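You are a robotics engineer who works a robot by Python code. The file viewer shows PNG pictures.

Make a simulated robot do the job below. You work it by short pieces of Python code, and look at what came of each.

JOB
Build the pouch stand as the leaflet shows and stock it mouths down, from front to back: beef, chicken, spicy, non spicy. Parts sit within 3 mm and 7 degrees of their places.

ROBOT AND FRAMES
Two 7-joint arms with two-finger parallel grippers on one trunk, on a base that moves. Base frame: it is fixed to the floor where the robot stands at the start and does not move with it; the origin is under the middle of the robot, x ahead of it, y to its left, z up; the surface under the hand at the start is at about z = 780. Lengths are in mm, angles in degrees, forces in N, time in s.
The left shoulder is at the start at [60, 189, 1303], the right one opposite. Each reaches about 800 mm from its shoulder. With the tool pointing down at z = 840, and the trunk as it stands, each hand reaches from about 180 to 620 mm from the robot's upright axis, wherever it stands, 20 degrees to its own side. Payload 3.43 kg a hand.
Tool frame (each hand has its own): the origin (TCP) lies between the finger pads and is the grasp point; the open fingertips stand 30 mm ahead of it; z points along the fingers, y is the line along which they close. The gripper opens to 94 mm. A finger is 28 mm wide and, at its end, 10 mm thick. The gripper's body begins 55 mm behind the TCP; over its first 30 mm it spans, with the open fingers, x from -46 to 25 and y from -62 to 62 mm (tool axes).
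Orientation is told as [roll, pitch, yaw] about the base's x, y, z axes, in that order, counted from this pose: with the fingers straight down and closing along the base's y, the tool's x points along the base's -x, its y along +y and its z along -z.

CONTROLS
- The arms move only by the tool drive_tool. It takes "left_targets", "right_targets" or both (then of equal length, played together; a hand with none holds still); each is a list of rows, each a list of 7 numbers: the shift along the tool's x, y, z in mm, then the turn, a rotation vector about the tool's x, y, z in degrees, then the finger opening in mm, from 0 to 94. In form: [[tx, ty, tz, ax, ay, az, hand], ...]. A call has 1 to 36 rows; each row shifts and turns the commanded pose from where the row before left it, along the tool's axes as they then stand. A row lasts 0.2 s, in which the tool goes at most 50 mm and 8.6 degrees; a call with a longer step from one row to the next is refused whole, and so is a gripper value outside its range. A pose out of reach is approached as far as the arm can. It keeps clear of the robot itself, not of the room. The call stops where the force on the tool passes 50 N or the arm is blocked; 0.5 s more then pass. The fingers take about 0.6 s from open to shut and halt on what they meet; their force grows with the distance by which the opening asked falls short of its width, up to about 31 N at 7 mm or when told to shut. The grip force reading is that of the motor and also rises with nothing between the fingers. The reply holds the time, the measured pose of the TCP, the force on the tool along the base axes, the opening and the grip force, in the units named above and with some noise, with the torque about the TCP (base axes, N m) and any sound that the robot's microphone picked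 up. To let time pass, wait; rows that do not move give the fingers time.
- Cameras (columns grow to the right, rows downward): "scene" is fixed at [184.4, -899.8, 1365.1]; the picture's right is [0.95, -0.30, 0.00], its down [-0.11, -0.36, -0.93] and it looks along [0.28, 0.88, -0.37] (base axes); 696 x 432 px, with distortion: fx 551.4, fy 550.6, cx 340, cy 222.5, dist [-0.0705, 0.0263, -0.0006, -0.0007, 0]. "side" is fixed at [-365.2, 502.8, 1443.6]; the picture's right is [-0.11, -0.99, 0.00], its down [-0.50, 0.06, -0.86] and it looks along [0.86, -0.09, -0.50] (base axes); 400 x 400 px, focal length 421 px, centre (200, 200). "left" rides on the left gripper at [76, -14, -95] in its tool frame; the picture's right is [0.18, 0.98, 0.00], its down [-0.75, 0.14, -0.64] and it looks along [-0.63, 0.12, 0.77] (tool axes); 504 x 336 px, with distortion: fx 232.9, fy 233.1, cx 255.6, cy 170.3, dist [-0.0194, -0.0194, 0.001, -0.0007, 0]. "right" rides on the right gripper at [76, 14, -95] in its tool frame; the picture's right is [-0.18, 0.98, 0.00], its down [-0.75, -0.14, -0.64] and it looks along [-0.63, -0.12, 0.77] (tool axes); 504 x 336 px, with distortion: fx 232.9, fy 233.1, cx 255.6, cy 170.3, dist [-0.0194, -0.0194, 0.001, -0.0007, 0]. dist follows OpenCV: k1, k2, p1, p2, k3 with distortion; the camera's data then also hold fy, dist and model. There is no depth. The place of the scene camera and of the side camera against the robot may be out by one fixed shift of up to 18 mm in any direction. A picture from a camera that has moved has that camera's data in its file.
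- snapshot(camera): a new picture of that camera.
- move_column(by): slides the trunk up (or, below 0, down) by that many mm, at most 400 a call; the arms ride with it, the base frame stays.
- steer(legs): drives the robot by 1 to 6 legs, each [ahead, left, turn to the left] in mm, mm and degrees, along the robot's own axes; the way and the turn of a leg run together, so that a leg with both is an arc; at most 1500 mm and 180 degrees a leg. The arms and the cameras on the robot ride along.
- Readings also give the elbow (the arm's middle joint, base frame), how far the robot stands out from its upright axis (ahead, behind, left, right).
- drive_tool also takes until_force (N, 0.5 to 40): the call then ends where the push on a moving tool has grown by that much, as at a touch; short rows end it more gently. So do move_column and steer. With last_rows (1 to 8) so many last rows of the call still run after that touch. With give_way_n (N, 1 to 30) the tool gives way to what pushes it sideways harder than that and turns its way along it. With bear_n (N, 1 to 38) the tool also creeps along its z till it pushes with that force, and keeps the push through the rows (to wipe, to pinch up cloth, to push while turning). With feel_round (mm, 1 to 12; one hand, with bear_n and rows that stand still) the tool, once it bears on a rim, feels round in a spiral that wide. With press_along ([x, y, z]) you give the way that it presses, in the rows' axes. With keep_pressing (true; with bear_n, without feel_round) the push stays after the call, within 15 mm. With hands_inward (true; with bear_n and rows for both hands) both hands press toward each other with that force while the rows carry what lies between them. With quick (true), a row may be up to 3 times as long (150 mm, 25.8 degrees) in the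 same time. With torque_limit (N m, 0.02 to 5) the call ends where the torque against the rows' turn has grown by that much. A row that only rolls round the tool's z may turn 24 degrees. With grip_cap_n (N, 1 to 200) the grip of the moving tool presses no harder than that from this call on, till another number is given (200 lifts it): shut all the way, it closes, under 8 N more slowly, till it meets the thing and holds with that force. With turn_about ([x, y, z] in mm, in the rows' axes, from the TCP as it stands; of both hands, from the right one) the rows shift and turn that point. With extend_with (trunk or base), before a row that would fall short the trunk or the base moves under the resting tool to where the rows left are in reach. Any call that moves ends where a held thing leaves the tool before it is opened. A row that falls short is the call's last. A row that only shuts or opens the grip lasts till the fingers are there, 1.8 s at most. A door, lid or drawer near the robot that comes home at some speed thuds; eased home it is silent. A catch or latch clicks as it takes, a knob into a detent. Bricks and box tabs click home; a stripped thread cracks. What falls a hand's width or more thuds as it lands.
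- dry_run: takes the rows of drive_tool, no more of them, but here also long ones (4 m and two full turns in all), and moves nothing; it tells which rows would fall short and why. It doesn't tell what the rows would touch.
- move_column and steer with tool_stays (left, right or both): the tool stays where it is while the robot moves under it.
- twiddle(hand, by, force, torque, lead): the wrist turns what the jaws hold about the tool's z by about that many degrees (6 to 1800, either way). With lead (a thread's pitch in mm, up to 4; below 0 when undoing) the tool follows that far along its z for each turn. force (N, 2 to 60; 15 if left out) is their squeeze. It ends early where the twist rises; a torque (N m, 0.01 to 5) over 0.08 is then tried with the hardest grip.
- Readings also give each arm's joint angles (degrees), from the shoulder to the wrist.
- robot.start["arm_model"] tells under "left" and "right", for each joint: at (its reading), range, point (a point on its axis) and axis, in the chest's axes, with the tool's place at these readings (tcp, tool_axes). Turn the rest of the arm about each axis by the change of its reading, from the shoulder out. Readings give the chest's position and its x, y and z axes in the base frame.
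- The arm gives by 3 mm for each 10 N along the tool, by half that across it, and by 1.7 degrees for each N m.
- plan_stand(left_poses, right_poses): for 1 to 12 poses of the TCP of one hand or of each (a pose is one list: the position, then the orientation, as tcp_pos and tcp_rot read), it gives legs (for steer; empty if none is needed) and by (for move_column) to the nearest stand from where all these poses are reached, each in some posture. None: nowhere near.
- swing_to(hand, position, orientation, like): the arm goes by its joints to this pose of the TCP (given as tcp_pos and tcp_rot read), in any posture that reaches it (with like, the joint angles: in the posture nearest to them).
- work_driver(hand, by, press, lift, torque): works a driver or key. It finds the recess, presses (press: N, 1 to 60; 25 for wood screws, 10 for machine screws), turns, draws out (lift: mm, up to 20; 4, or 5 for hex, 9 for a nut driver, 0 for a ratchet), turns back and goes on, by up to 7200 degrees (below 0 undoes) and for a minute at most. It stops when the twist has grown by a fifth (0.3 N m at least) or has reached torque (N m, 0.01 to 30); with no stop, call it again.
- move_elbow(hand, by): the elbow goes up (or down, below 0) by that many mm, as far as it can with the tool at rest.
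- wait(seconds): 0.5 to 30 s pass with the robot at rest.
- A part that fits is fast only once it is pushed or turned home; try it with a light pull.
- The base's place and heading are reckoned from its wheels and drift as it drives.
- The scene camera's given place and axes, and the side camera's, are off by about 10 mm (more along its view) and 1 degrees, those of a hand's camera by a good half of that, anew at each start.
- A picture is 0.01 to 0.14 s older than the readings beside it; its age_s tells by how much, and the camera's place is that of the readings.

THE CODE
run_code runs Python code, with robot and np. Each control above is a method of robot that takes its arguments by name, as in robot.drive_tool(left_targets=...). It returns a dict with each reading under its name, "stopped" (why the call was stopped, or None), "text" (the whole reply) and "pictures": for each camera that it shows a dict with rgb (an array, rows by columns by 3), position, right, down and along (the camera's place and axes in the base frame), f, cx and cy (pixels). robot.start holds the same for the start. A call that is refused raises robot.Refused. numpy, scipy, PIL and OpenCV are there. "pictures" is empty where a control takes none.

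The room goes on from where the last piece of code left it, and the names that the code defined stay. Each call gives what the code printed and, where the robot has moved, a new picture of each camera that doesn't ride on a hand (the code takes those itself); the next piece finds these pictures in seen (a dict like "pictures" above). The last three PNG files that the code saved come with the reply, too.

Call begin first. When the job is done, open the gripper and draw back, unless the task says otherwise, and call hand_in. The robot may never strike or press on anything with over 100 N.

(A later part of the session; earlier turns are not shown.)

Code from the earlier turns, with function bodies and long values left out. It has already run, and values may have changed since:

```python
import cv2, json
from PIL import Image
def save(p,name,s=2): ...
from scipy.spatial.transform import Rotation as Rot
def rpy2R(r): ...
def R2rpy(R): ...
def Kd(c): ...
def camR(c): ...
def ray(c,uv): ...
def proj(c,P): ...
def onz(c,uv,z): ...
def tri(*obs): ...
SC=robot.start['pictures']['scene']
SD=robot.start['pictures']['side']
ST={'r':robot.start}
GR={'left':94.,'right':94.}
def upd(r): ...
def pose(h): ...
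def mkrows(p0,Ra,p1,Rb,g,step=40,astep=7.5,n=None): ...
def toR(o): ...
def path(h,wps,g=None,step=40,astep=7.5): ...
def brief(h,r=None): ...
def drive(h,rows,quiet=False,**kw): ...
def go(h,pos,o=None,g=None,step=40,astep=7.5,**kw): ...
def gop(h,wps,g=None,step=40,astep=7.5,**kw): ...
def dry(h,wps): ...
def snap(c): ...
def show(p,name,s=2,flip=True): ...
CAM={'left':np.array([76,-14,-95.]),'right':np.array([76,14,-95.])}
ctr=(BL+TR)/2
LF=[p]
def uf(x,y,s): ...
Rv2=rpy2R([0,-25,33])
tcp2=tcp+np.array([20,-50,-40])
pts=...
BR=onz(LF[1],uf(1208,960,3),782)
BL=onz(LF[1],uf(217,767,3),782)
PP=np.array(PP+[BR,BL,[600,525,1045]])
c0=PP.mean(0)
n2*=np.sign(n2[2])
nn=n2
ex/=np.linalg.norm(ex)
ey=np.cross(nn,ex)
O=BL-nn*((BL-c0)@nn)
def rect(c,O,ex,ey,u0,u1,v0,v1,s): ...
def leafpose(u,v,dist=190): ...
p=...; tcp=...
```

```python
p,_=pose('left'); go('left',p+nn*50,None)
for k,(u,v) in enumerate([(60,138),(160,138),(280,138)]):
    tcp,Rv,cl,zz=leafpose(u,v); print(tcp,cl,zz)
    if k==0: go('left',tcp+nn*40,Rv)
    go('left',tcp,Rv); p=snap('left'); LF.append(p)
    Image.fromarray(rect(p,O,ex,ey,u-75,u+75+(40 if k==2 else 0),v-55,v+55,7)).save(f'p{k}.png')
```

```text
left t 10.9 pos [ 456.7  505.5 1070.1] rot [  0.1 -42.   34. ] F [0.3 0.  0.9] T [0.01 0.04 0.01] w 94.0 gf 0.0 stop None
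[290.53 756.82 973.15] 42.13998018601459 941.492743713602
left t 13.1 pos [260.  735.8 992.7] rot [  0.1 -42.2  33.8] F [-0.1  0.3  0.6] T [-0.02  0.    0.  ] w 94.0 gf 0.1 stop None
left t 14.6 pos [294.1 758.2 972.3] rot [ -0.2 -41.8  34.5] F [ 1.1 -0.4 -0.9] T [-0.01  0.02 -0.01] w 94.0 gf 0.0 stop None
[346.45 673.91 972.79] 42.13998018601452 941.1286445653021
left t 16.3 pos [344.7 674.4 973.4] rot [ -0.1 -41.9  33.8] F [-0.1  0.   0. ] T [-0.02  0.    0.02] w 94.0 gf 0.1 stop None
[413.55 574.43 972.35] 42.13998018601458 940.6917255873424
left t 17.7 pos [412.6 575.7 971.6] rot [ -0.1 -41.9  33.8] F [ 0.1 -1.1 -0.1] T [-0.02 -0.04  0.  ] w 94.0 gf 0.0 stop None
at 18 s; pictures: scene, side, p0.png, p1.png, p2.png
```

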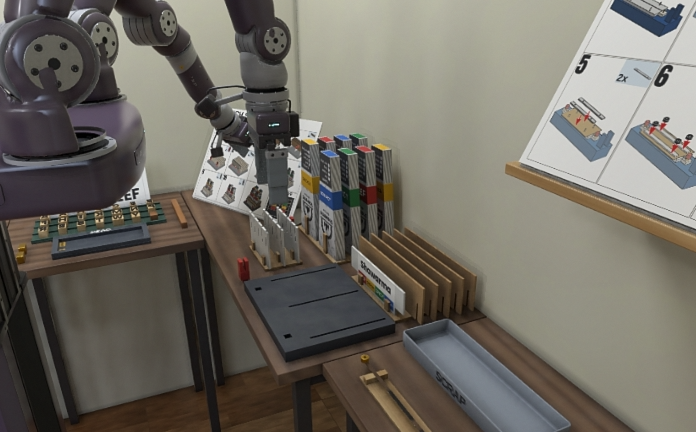

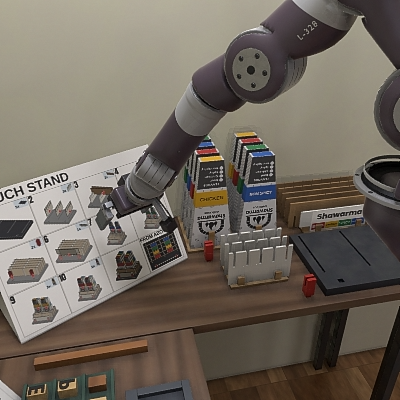

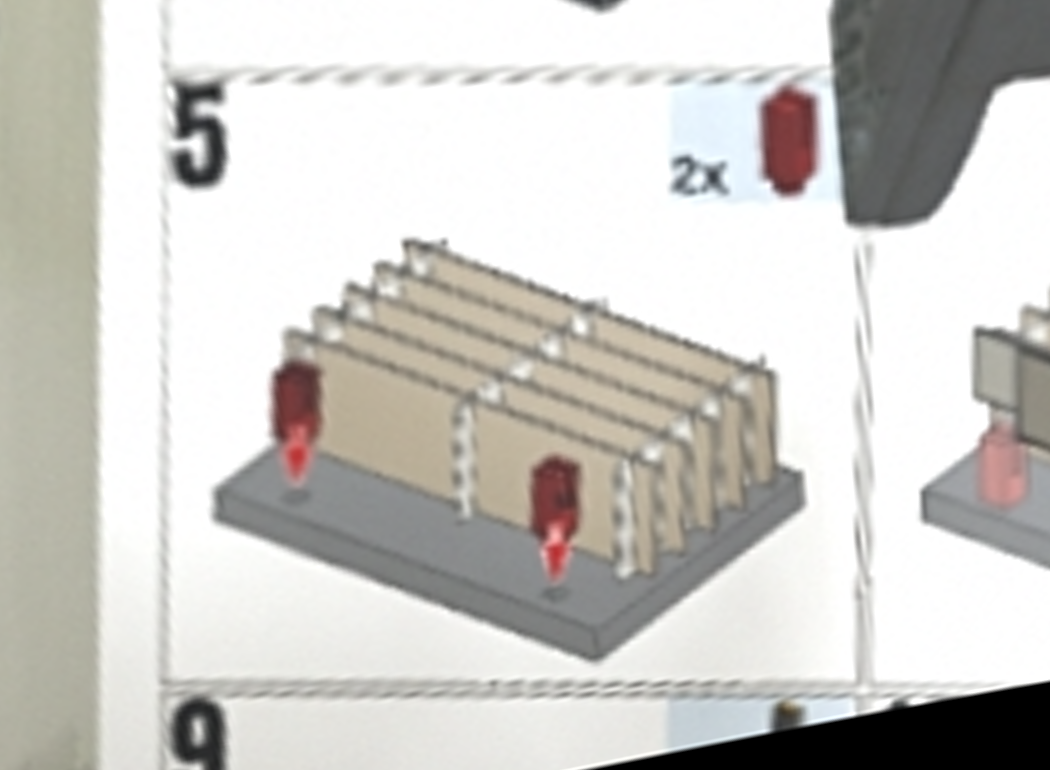

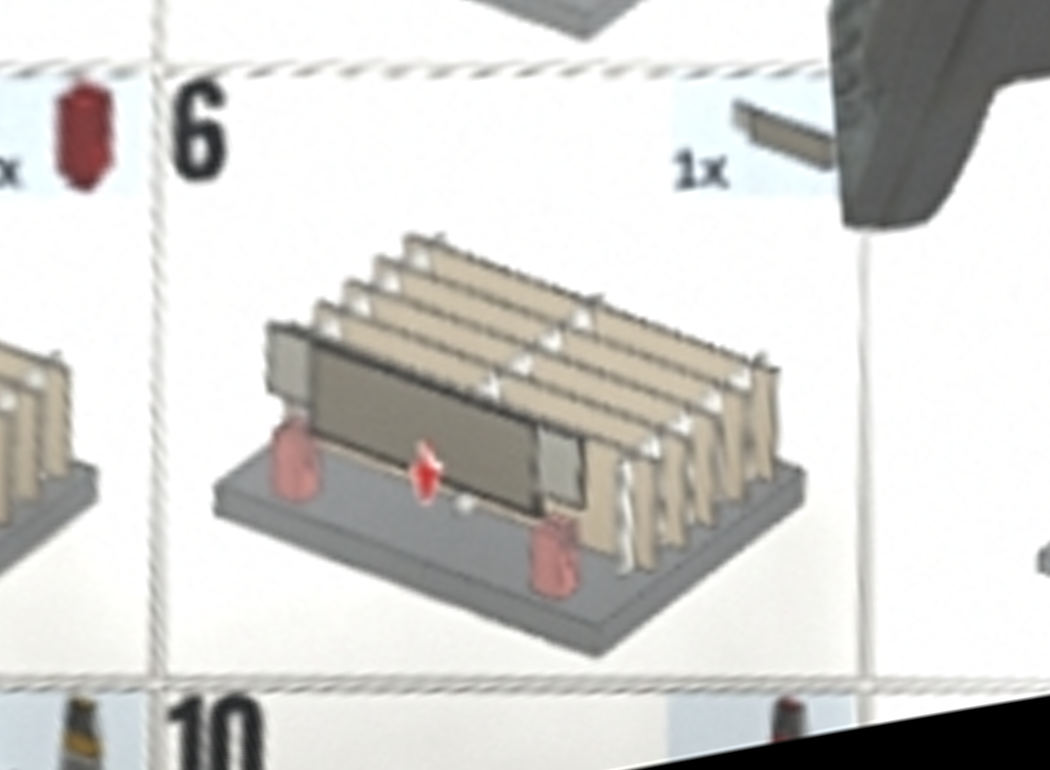

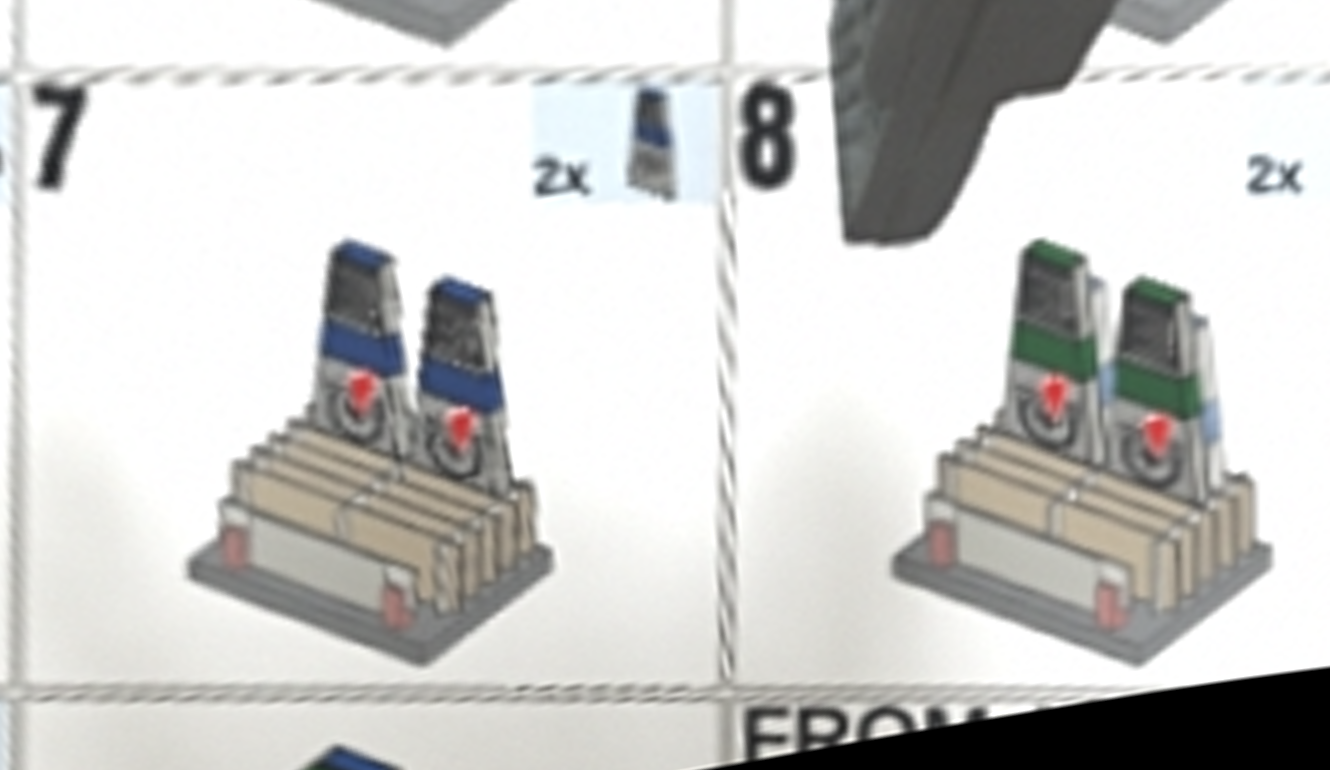

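```python
for k,(u,v) in enumerate([(130,55),(260,55),(355,52)]):
    tcp,Rv,cl,zz=leafpose(u,v); print(tcp,cl,zz,tcp+Rv@CAM['left'])
    go('left',tcp,Rv); p=snap('left'); LF.append(p)
    Image.fromarray(rect(p,O,ex,ey,u-75-(40 if k==0 else 0),u+75,v-55,v+55,7)).save(f'p{k}.png')
```

```text
[295.53 676.07 900.74] 42.13998018601457 869.074496999722 [203.84 597.34 920.48]
left t 19.5 pos [296.6 675.  901.6] rot [  0.3 -42.2  34. ] F [ 0.3 -0.1  0.9] T [-0.01  0.   -0.04] w 94.0 gf 0.2 stop None
[368.23 568.3  900.26] 42.13998018601463 868.6011681069323 [276.53 489.56 920.01]
left t 20.7 pos [367.4 566.5 899.5] rot [  0.5 -42.1  34. ] F [ 0.8  0.  -0.7] T [-0.04  0.   -0.01] w 94.0 gf 0.1 stop None
[420.12 488.72 897.31] 42.13998018601459 865.6469590735148 [328.42 409.98 917.05]
left t 21.8 pos [421.7 490.3 898.6] rot [ -0.6 -42.   34.1] F [ 0.5 -0.2 -0.7] T [ 0.   -0.03 -0.02] w 94.0 gf 0.0 stop None
at 22 s; pictures: scene, side, p0.png, p1.png, p2.png
```

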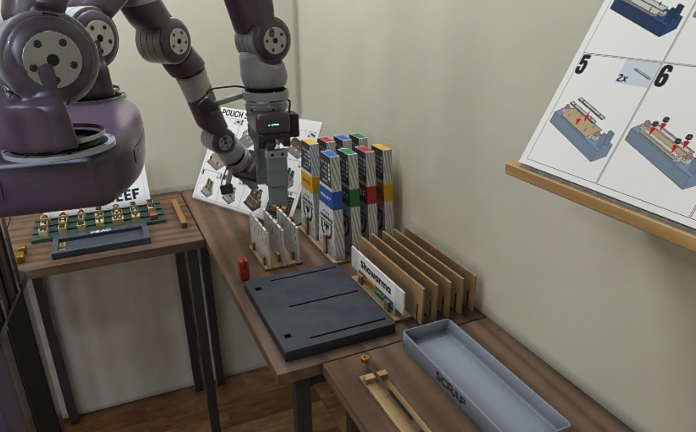

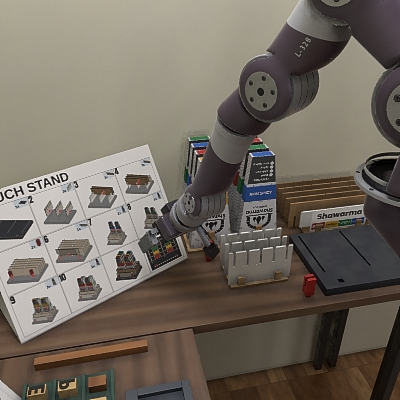

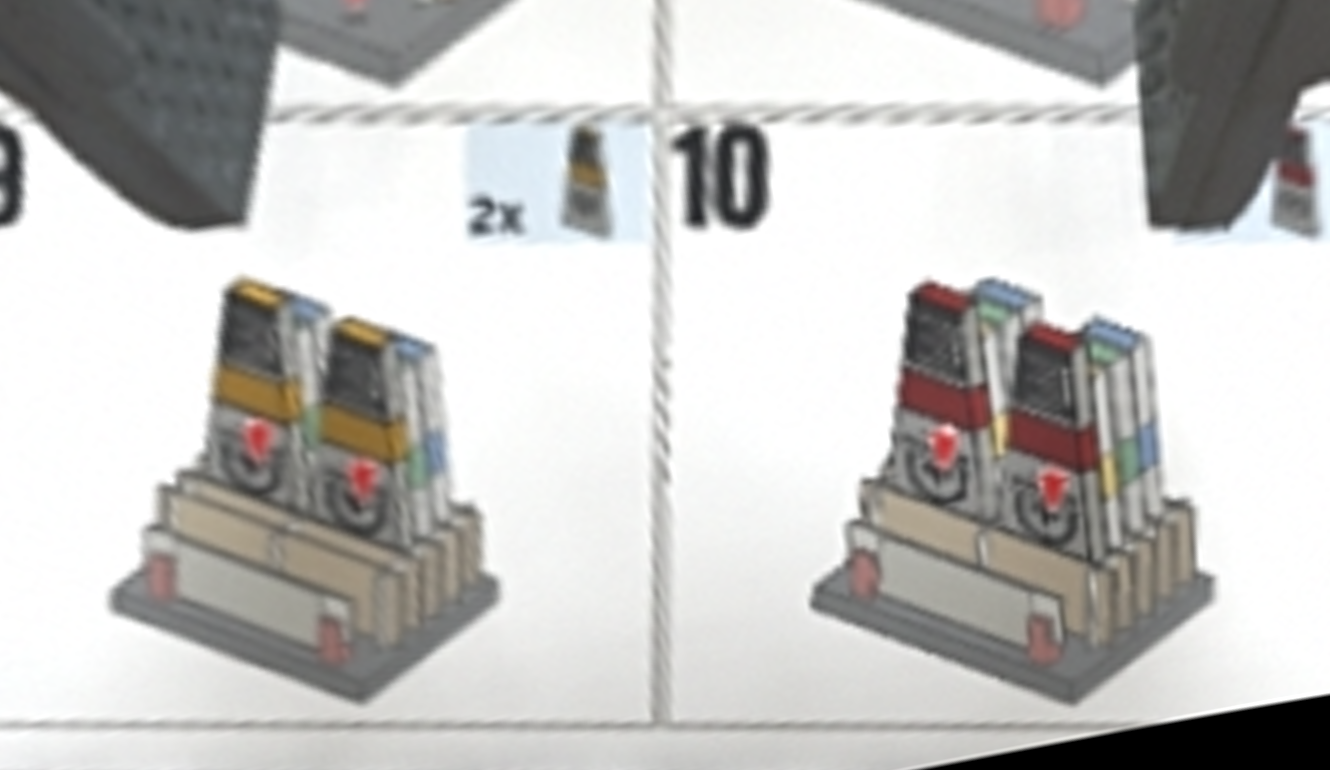

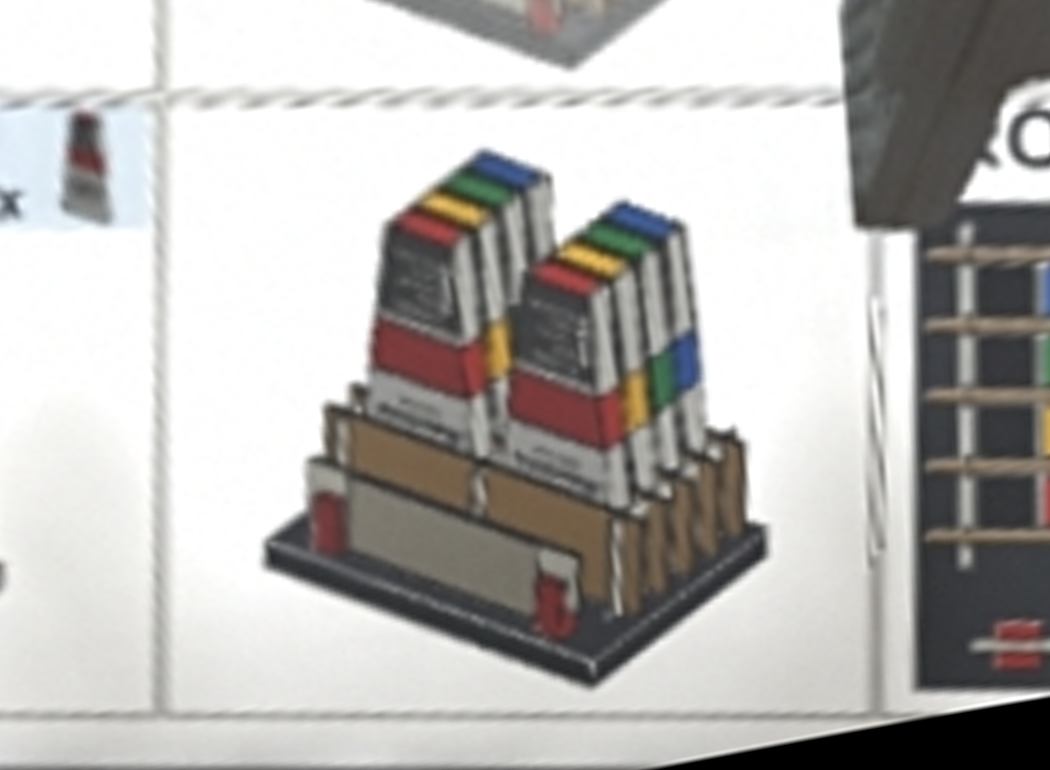

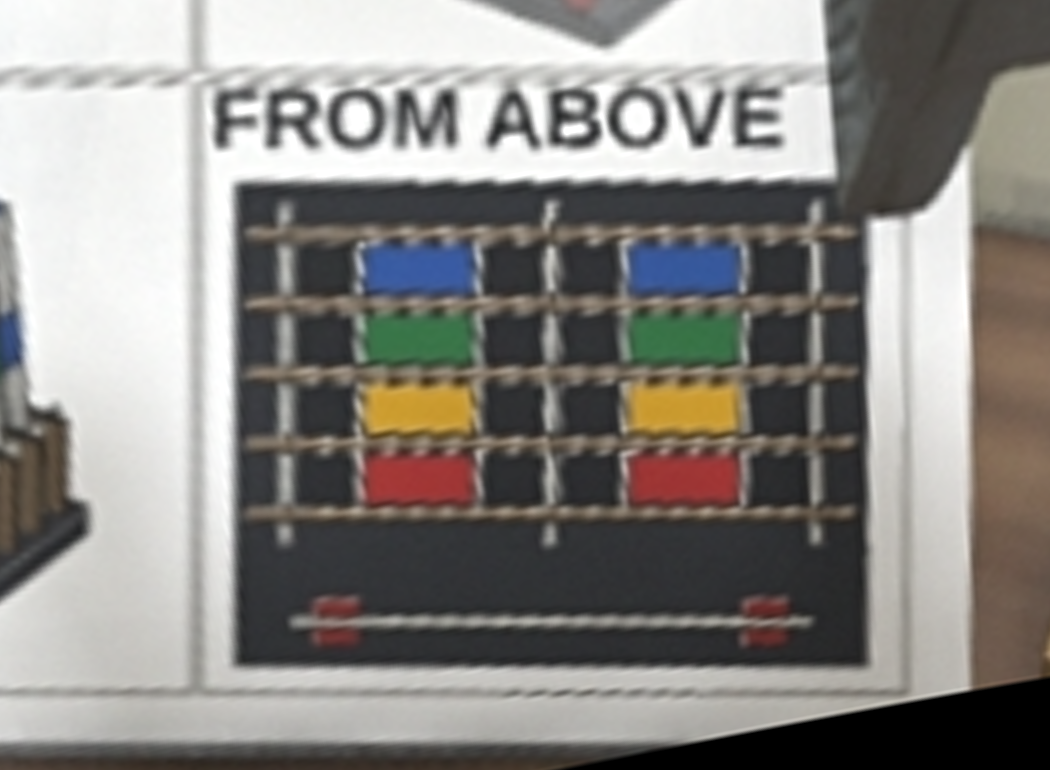

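```python
p,_=pose('left')
gop('left',[(p+nn*80+[0,0,40],None),((330,400,1100),(0,-20,15)),((330,300,1080),(0,0,0))])
SV=[]
def cap(h,store=SV):
    r=robot.snapshot(camera=h); p=r['pictures'][h]; p=dict(p); p['hand']=h
    p['tp'],p['tR']=pose(h); store.append(p); return p
r=robot.snapshot(camera='left'); print(r.keys())
p=cap('left'); show(p,'l.png',3)
go('right',(400,-20,1000),(0,0,0)); p=cap('right'); show(p,'r.png',3)
```

```text
left t 22.9 pos [371.6 454.2 968.4] rot [ -1.7 -41.7  35.6] F [0.5 0.2 0.1] T [ 0.01  0.04 -0.03] w 94.0 gf 0.1 stop None
   !! left hand out of reach, approached as far as the arm can: row 3 (row 3: joint 3, 5, 7 at its end (1 is at the shoulder); short by 13.0 mm and 1.0 degrees)
dict_keys(['stopped', 'text', 'taken', 'pictures'])
right t 24.8 pos [ 397.4  -20.6 1000.4] rot [-0.1  0.1  0. ] F [ 0.1 -0.6 -0.2] T [ 0.    0.   -0.02] w 94.0 gf 0.1 stop None
at 25 s; pictures: scene, side, l.png, r.png
```

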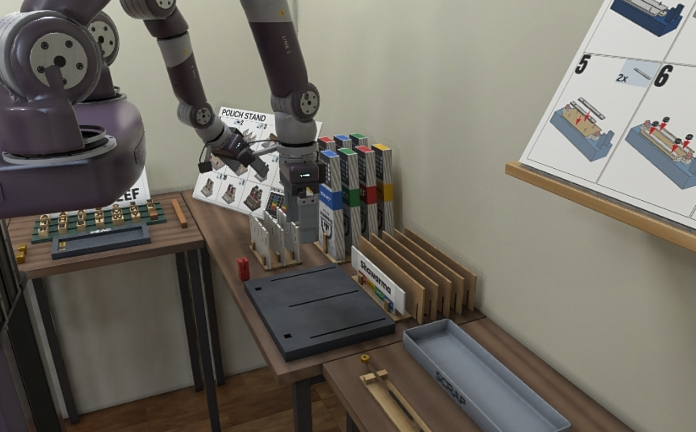

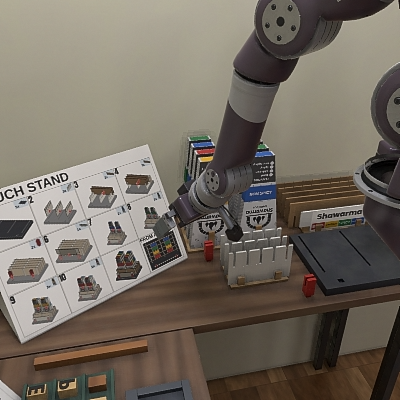

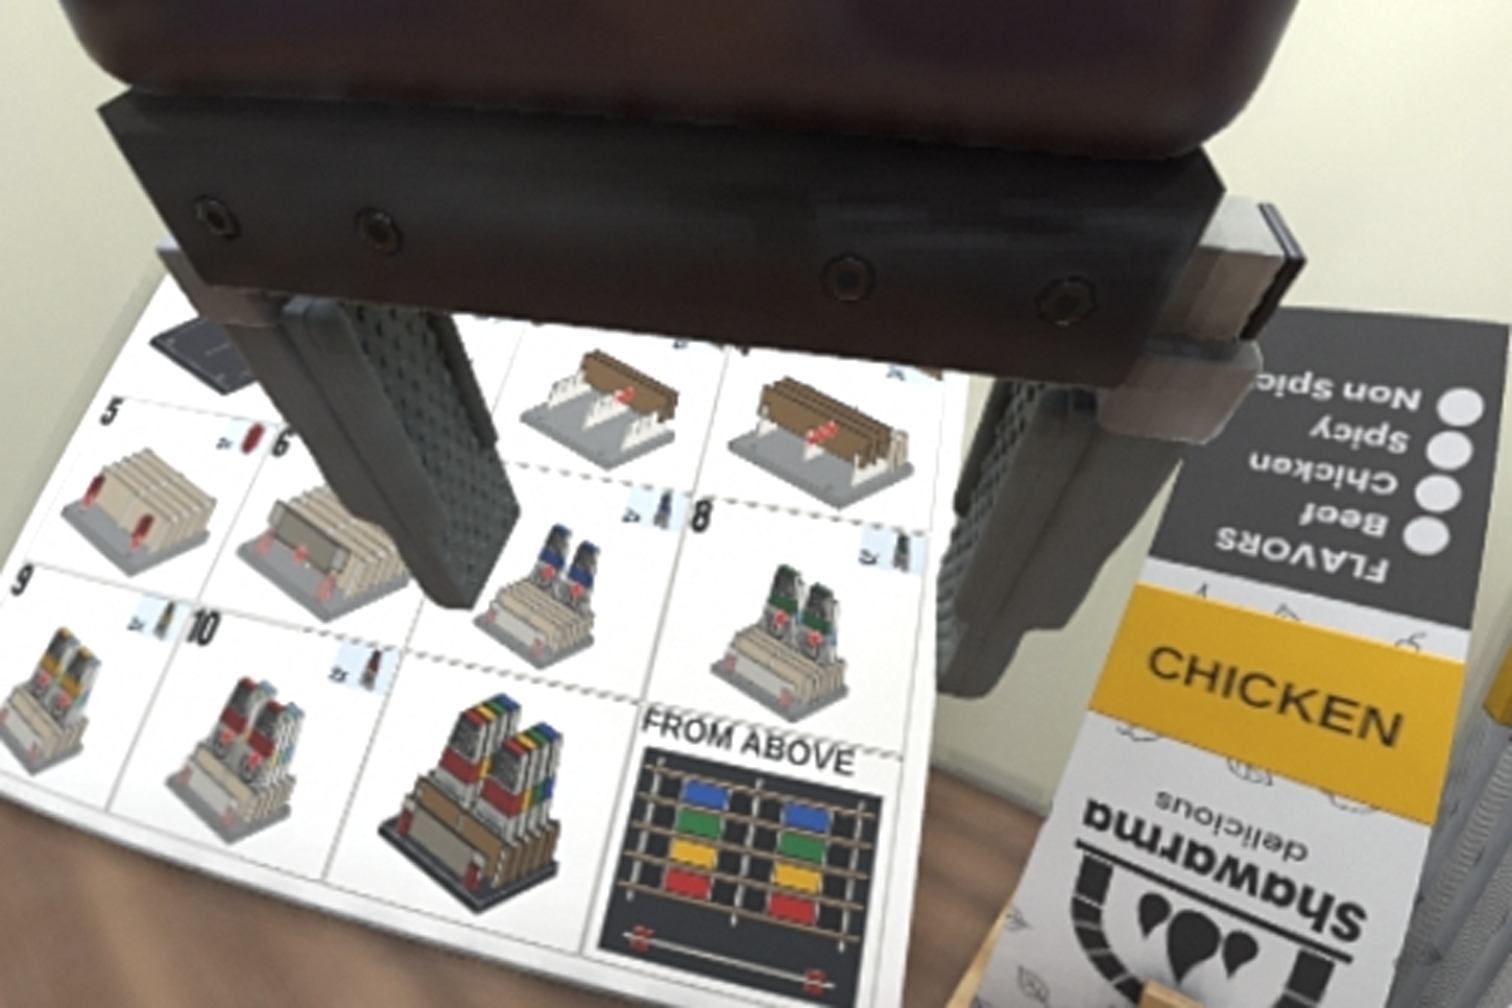

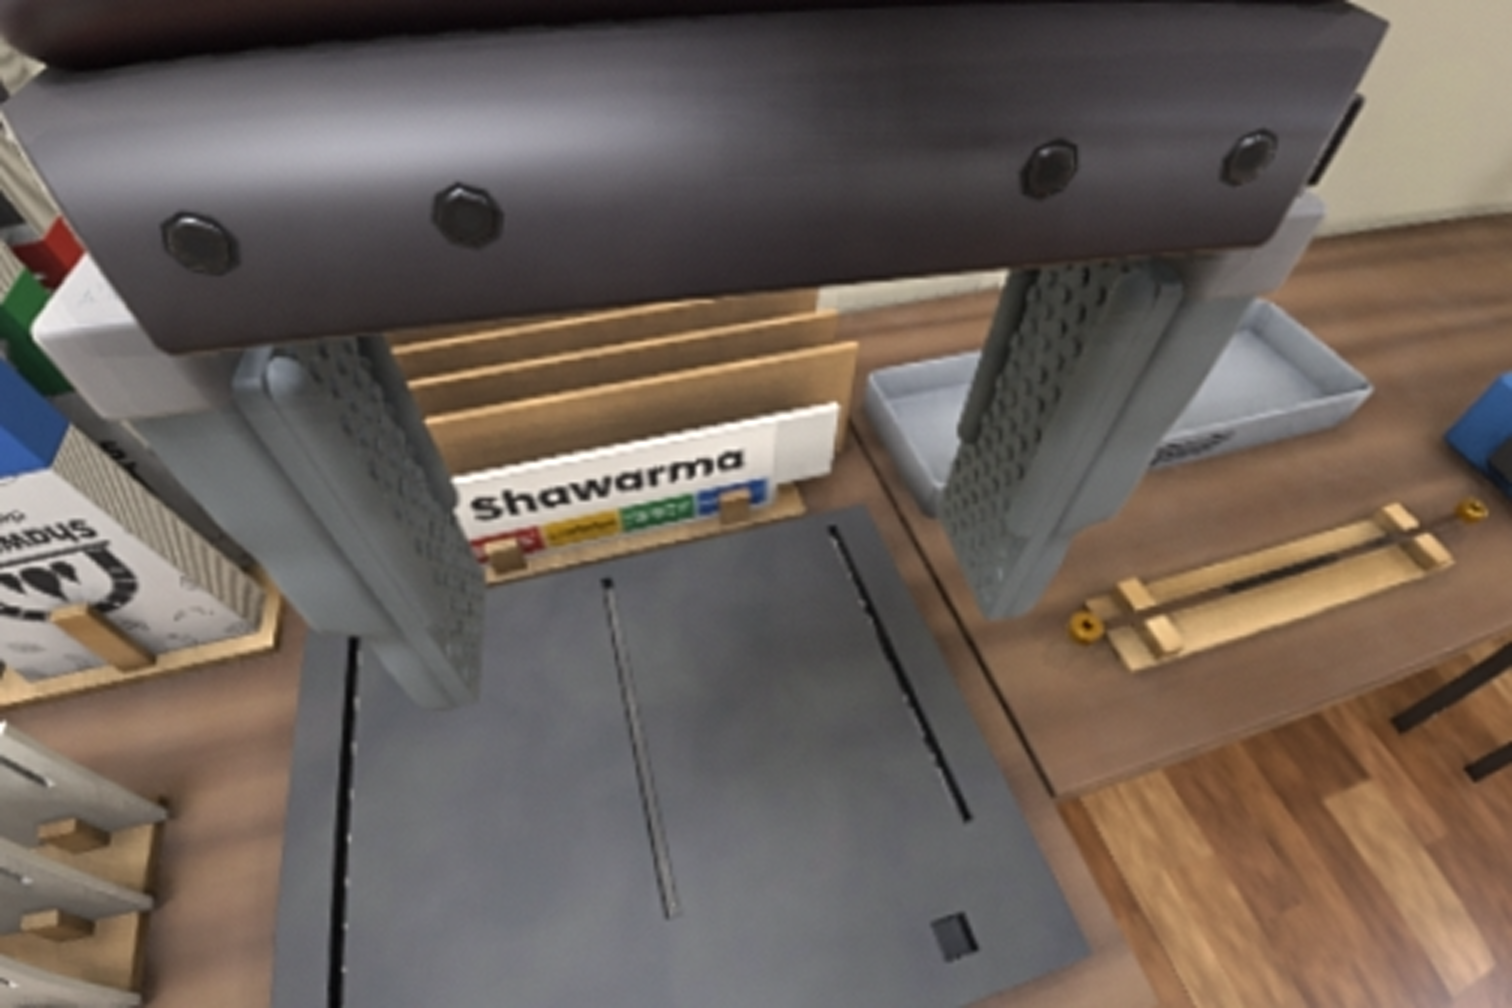

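```python
print(ST['r']['text'])
AM=robot.start['arm_model']
def fk(h,q,chest=None,full=False):
    m=AM[h]; r=ST['r']
    cp=np.array(r['chest position'],float) if chest is None else np.array(chest,float); CA=np.array(r['chest axes'],float).T
    Rr=np.eye(3); t=np.zeros(3); pts=[]
    for a,p,q0,qi in zip(m['axis'],m['point'],m['at'],q):
        a=np.array(a);a=a/np.linalg.norm(a);p=np.array(p); pts.append(cp+CA@(Rr@p+t))
        Ri=Rot.from_rotvec(a*np.radians(qi-q0)).as_matrix(); t=Rr@(p-Ri@p)+t; Rr=Rr@Ri
    P=cp+CA@(Rr@np.array(m['tcp'])+t); Rt=CA@Rr@np.array(m['tool_axes']).T
    return (P,Rt,np.array(pts)) if full else (P,Rt)
for h in GR:
    P,Rt=fk(h,ST['r'][h+'_joint angles']); print(P,R2rpy(Rt)); brief(h)
dry('left',[((371,454,1100),None)])
dry('left',[((330,454,1100),(0,-10,35))])
```

```text
t: 24.8
left_tcp_pos: [371.4, 454.1, 968.6]
left_tcp_rot: [-1.6, -41.7, 35.5]
left_ft_force: [0.1, 1.0, -0.6]
left_torque: [0.0, -0.01, -0.02]
left_gripper_width: 94.0
left_gripper_force: 0.1
left_joint angles: [44.1, 12.4, 96.3, 57.2, 164.2, 28.0, -172.4]
left_elbow: [184.0, 310.8, 1380.1]
right_tcp_pos: [397.4, -20.6, 1000.4]
right_tcp_rot: [-0.1, 0.1, 0.0]
right_ft_force: [0.1, -0.6, -0.2]
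right_torque: [0.0, 0.0, -0.02]
right_gripper_width: 94.0
right_gripper_force: 0.1
right_joint angles: [-26.4, 37.8, 32.6, 91.2, 0.0, 18.5, 26.4]
right_elbow: [293.6, -70.6, 1451.9]
right joints allow a turn about the tool's z of: [140.0, -190.0]
trunk travel left (down, up): [-877.0, 113.0]
robot x, y, heading: [-0.7, 0.9, 0.0]
stands out: [451.0, 230.0, 518.0, 275.0]
chest position: [1.6, 1.8, 1306.2]
chest axes: [[1.0, 0.0, -0.0013], [0.0, 1.0, -0.0012], [0.0013, 0.0012, 1.0]]
[369.88 453.59 970.93] [ -1.71 -41.7   35.57]
left t 24.8 pos [371.4 454.1 968.6] rot [ -1.6 -41.7  35.5] F [ 0.1  1.  -0.6] T [ 0.   -0.01 -0.02] w 94.0 gf 0.1 stop None
[ 396.75  -20.88 1002.04] [-0.07  0.08  0.  ]
right t 24.8 pos [ 397.4  -20.6 1000.4] rot [-0.1  0.1  0. ] F [ 0.1 -0.6 -0.2] T [ 0.    0.   -0.02] w 94.0 gf 0.1 stop None
every row is in reach
left hand would fall short: row 1 (row 1: the arm can't take that pose from this posture; short by 29.0 mm and 7.0 degrees; another posture of the arm reaches the last pose; with extend_with the robot looks for a place from which the rows are in reach)
at 25 s; pictures: scene, side
```

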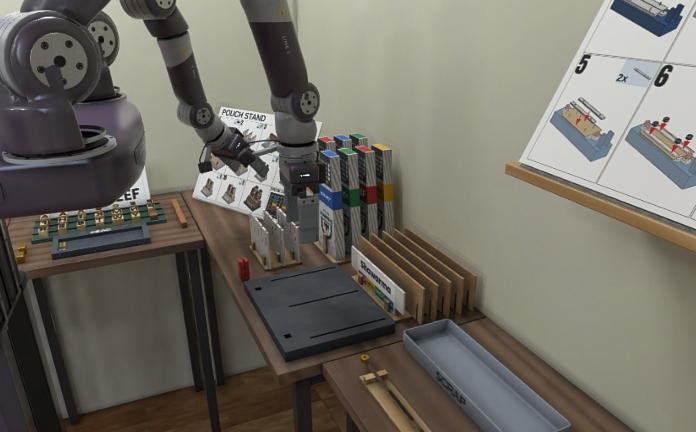

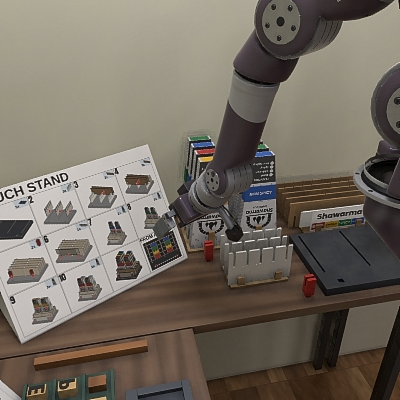

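```python
go('left',(371,454,1170),None)
print(ST['r']['left_joint angles'])
r=upd(robot.swing_to(hand='left',position=[330,400,1170],orientation=[0,0,0],like=[38,10,20,115,0,30,-38])); brief('left'); print(r['left_joint angles'])
```

```text
left t 26.5 pos [ 372.3  454.8 1172.2] rot [ -1.5 -41.4  35.5] F [-0.6  0.1 -0.1] T [-0.01  0.03  0.  ] w 94.0 gf 0.0 stop None
[44.2, -15.7, 68.1, 96.3, 142.5, 12.2, -149.7]
left t 29.3 pos [ 329.6  400.6 1168.7] rot [-0.1 -0.1 -0.2] F [-0.5 -0.6  0.9] T [ 0.01 -0.05 -0.02] w 94.0 gf 0.0 stop None
[38.2, 13.5, 22.6, 109.4, 0.4, 34.6, -38.7]
at 29 s; pictures: scene, side
```

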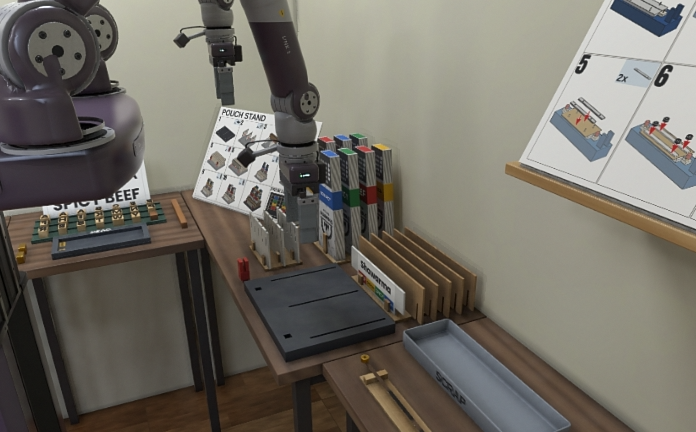

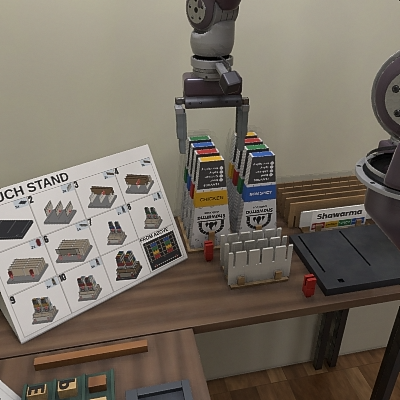

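```python
go('right',(300,-200,1000),(0,15,0)); p=cap('right'); show(p,'r.png',2); print(ST['r']['right_joint angles'])
go('left',(380,290,1120),(0,10,0)); p=cap('left'); show(p,'l.png',3); print(ST['r']['left_joint angles'])
go('left',(570,290,1150),(0,10,0)); p=cap('left'); show(p,'l2.png',3); print(ST['r']['left_joint angles'])
```

```text
right t 31.0 pos [ 301.4 -200.7  999. ] rot [ 0.3 14.6 -0.2] F [0.1 0.  0.3] T [ 0.   -0.04 -0.01] w 94.0 gf 0.1 stop None
[2.7, 27.9, 44.4, 103.0, -0.6, 19.3, -1.9]
left t 33.0 pos [ 380.4  289.6 1122.7] rot [ 0.2 10.   0.1] F [-1.1 -0.1 -0.1] T [-0.02  0.01  0.01] w 94.0 gf 0.0 stop None
[15.8, 21.8, 24.0, 102.6, -4.4, 41.2, -12.1]
left t 34.8 pos [ 483.3  289.  1134.8] rot [0.3 9.5 0.1] F [ 1.3 -0.5 -0.6] T [-0.04 -0.02  0.01] w 94.0 gf 0.1 stop None
   !! left hand out of reach, approached as far as the arm can: row 3 (row 3: joint 3, 6 at its end (1 is at the shoulder); short by 12.0 mm and 1.0 degrees)
[12.4, 39.3, 14.4, 81.0, -2.8, 54.5, -10.5]
at 35 s; pictures: scene, side, r.png, l.png, l2.png
```

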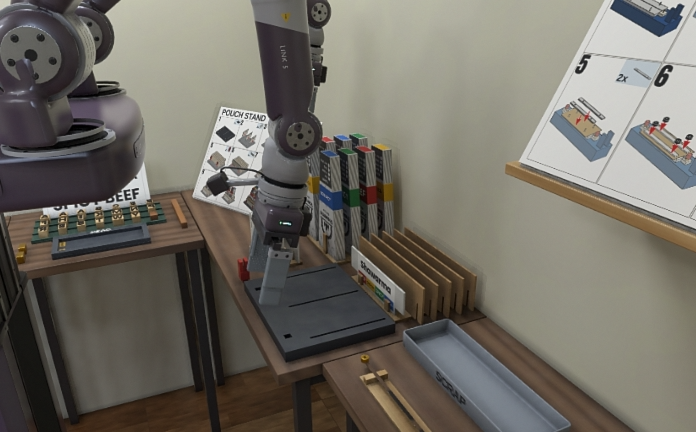

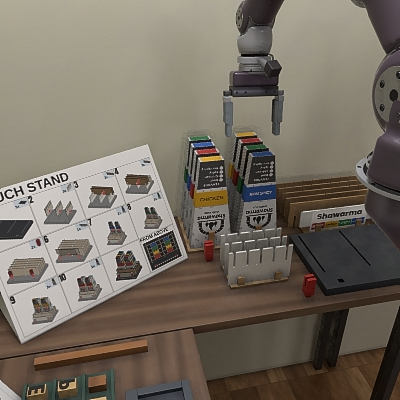

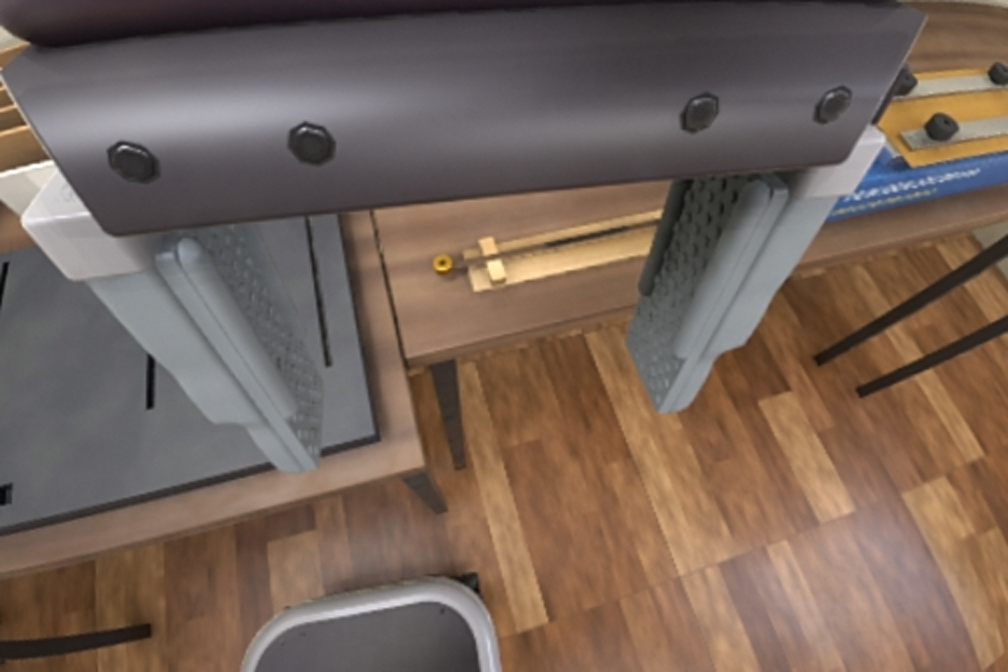

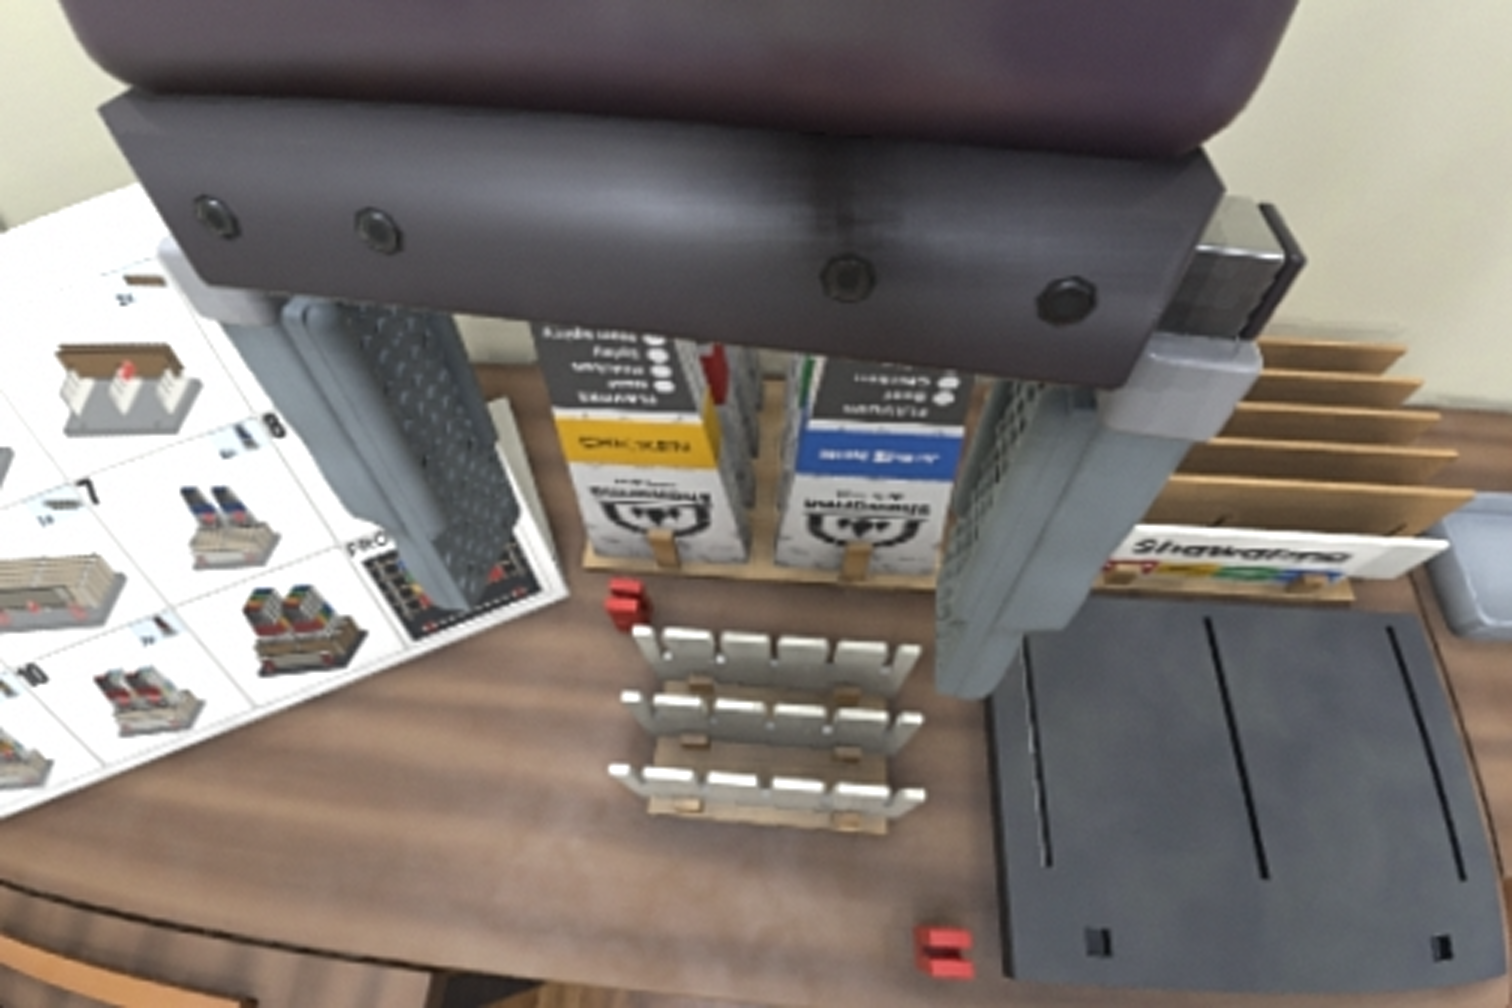

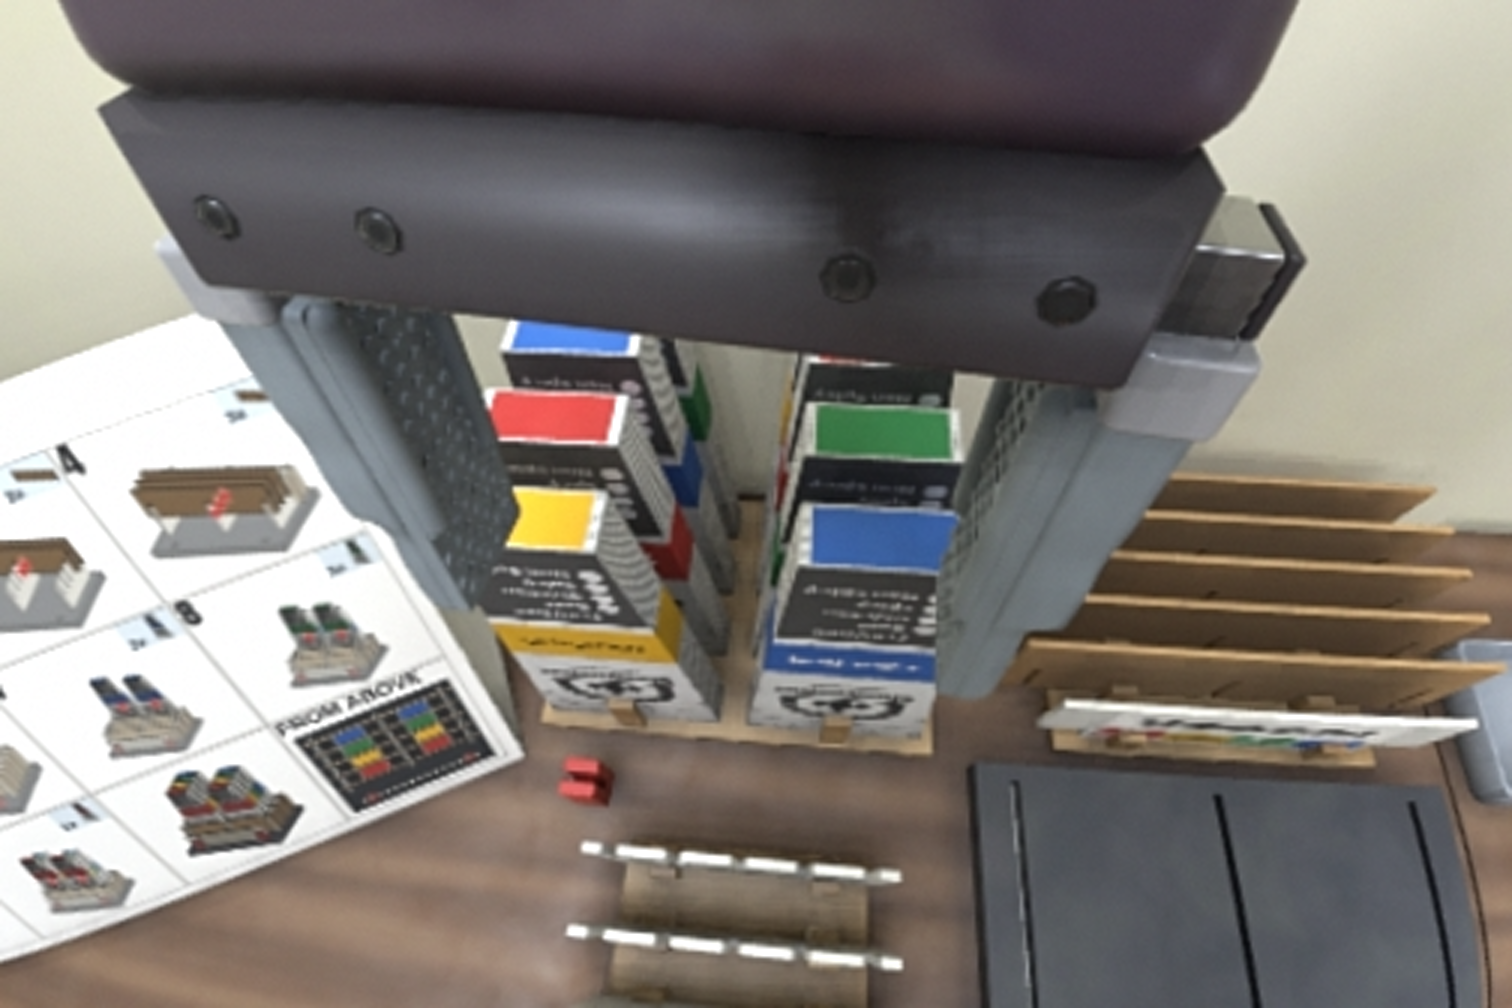

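```python
a=SV[2]
print('leg',onz(a,uf(440,512,2),0),'leg2',onz(a,uf(460,468,2),0),'left leg',onz(a,uf(150,630,2),0))
print('wheel',onz(a,uf(468,578,2),60), 'base front', onz(a,uf(400,578,2),200),onz(a,uf(400,578,2),300),onz(a,uf(492,620,2),200))
print('table corner',onz(a,uf(425,468,2),780),onz(a,uf(0,575,2),780))
b,c=SV[3],SV[4]
for n,p,q in [('plate5 R top',(1405,347),(1435,488)),('plate4',(1422,382),(1452,530)),('plate3',(1440,414),(1470,573)),('plate2',(1456,453),(1488,620)),('plate1',(1474,493),(1500,668)),('sign',(1446,541),(1477,722)),('comb3 L',(632,628),(582,848)),('comb3 R',(921,650),(901,877)),('comb2 L',(621,695),(566,932)),('comb2 R',(923,718),(902,964)),('slotM far',(1208,619),(1217,796)),('slotR far',(1390,629),(1411,803))]:
    print(n,tri((b,uf(*p,3)),(c,uf(*q,3))))
for n,q in [('y',(548,520)),('r',(555,416)),('b',(575,335)),('b2',(880,538)),('g2',(883,433))]: print(n,onz(c,uf(*q,3),1038))
print('wall',onz(c,uf(750,495,3),780),onz(c,uf(1480,530,3),780))
```

```text
leg [ 344.01 -123.6     0.  ] leg2 [ 430.77 -181.83    0.  ] left leg [213.09 492.26   0.  ]
wheel [ 205.57 -165.12   60.  ] base front [232.86 -52.47 200.  ] [235.08 -67.23 300.  ] [ 141.53 -197.49  200.  ]
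table corner [ 309.95 -161.67  780.  ] [283.58 122.46 780.  ]
plate5 R top (array([ 718. , -103.3,  861.6]), [0.1, 0.1])
plate4 (array([ 689.4, -108.2,  859.3]), [0.5, 0.5])
plate3 (array([ 655.1, -103. ,  867.9]), [1.0, 1.0])
plate2 (array([ 626.1, -105.9,  867. ]), [0.7, 0.7])
plate1 (array([ 598.4, -108.8,  865. ]), [2.1, 2.1])
sign (array([569.2, -93.5, 853.8]), [0.3, 0.3])
comb3 L (array([430.2, 367. , 877.1]), [0.1, 0.1])
comb3 R (array([445.5, 217.5, 873.3]), [0.6, 0.6])
comb2 L (array([395.5, 364.1, 875.6]), [0.3, 0.3])
comb2 R (array([411. , 214.3, 873.3]), [0.6, 0.6])
slotM far (array([523.4,  25.2, 795.1]), [1.0, 1.0])
slotR far (array([536. , -94.8, 792.6]), [0.9, 0.9])
y [ 520.07  366.65 1038.  ]
r [ 562.15  378.22 1038.  ]
b [ 601.82  383.15 1038.  ]
b2 [ 531.54  257.26 1038.  ]
g2 [ 573.27  259.76 1038.  ]
wall [690.24 335.88 780.  ] [ 748.26 -210.5   780.  ]
at 35 s; pictures: none, as the robot has not moved
```

```python
def wait(s=0.5): return upd(robot.wait(seconds=s))
def cap(h,store=None):
    wait(0.5)
    r=robot.snapshot(camera=h); p=dict(r['pictures'][h]); p['hand']=h
    p['tp'],p['tR']=pose(h); p['w']=ST['r'][h+'_gripper_width']
    if store is not None: store.append(p)
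    return p
go('right',(250,-380,1080),(0,0,0))
go('left',(400,200,1130),(0,0,0))
CL=[]
views=[((380,20,1020),(0,0,0)),((340,60,930),(0,0,0)),((420,-20,980),(0,15,20)),((430,-20,980),(0,0,60)),((440,-40,960),(0,0,90)),((400,40,1000),(0,-10,30)),((420,60,980),(0,0,-45)),((430,90,970),(0,0,-90)),((400,20,930),(0,10,-90)),((380,20,950),(15,10,0))]
for pos,o in views:
    r=go('left',pos,o,quiet=True); p=cap('left',CL); print(p['tp'],R2rpy(p['tR']),ST['r']['left_joint angles'], p['position']-(p['tp']+p['tR']@CAM['left']))
def mosaic(ps,name,nc=3,s=1,flip=True):
    ims=[(p['rgb'][::-1,::-1] if flip else p['rgb']) if isinstance(p,dict) else p for p in ps]
    while len(ims)%nc: ims.append(np.zeros_like(ims[0]))
    save(np.vstack([np.hstack(ims[i:i+nc]) for i in range(0,len(ims),nc)]),name,s)
mosaic(CL,'m.png')
```

```text
right t 36.4 pos [ 251.3 -382.1 1080.1] rot [0.3 0.1 0.4] F [-0.4 -0.3  0.8] T [ 0.02 -0.02 -0.03] w 94.0 gf 0.0 stop None
left t 37.7 pos [ 400.7  198.1 1130.4] rot [ 0.  -0.4  0.2] F [ 0.  -0.3  0.3] T [ 0.   -0.01  0.01] w 94.0 gf 0.0 stop None
[ 377.5   20.5 1019.2] [-0.1  0.3 -0.1] [-27.7, 33.8, 31.5, 97.8, 1.2, 17.0, 26.5] [-0.27 -1.3  -0.32]
[340.2  60.1 929.8] [0.  0.2 0. ] [-24.5, 41.5, 43.7, 93.6, 7.5, 1.3, 17.0] [-1.03  1.3  -1.66]
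[420.8 -19.  979.9] [-0.2 15.  19.7] [-24.7, 53.1, 25.4, 73.0, 16.6, 40.3, 30.7] [-2.45 -0.18  0.22]
[429.2 -21.  980.4] [ 0.2 -0.2 60.3] [-29.5, 48.4, 27.0, 80.6, -0.4, 24.0, 90.1] [ 0.47 -0.7   0.12]
[439.9 -37.1 960.4] [-0.4  0.  89.7] [-30.9, 54.2, 25.5, 74.7, -0.3, 25.4, 120.9] [-0.44 -1.63 -1.2 ]
[399.8  38.4 999.3] [-0.2 -9.8 30.3] [-28.4, 32.3, 40.8, 92.0, -41.3, 12.5, 98.9] [-0.37 -1.35 -0.63]
[420.2  58.2 981.3] [  0.1   0.3 -45.2] [-19.8, 58.1, 1.0, 108.1, -0.9, 13.1, -24.5] [-1.15  0.91 -0.57]
[429.9  90.7 970.1] [ -0.2  -0.2 -89.8] [-14.6, 59.0, 2.8, 106.6, 1.2, 11.6, -76.4] [ 1.33 -0.48 -2.28]
[399.2  20.5 930.2] [  0.1  10.2 -90.3] [-31.0, 65.4, 6.4, 96.8, -28.7, 18.5, -31.4] [-0.64 -0.45 -1.63]
[381.1  19.6 949.6] [14.8 10.2  0.1] [-31.8, 63.5, 9.2, 90.1, -13.1, 34.2, 42.4] [-1.2   0.01 -1.94]
at 60 s; pictures: scene, side, m.png
```

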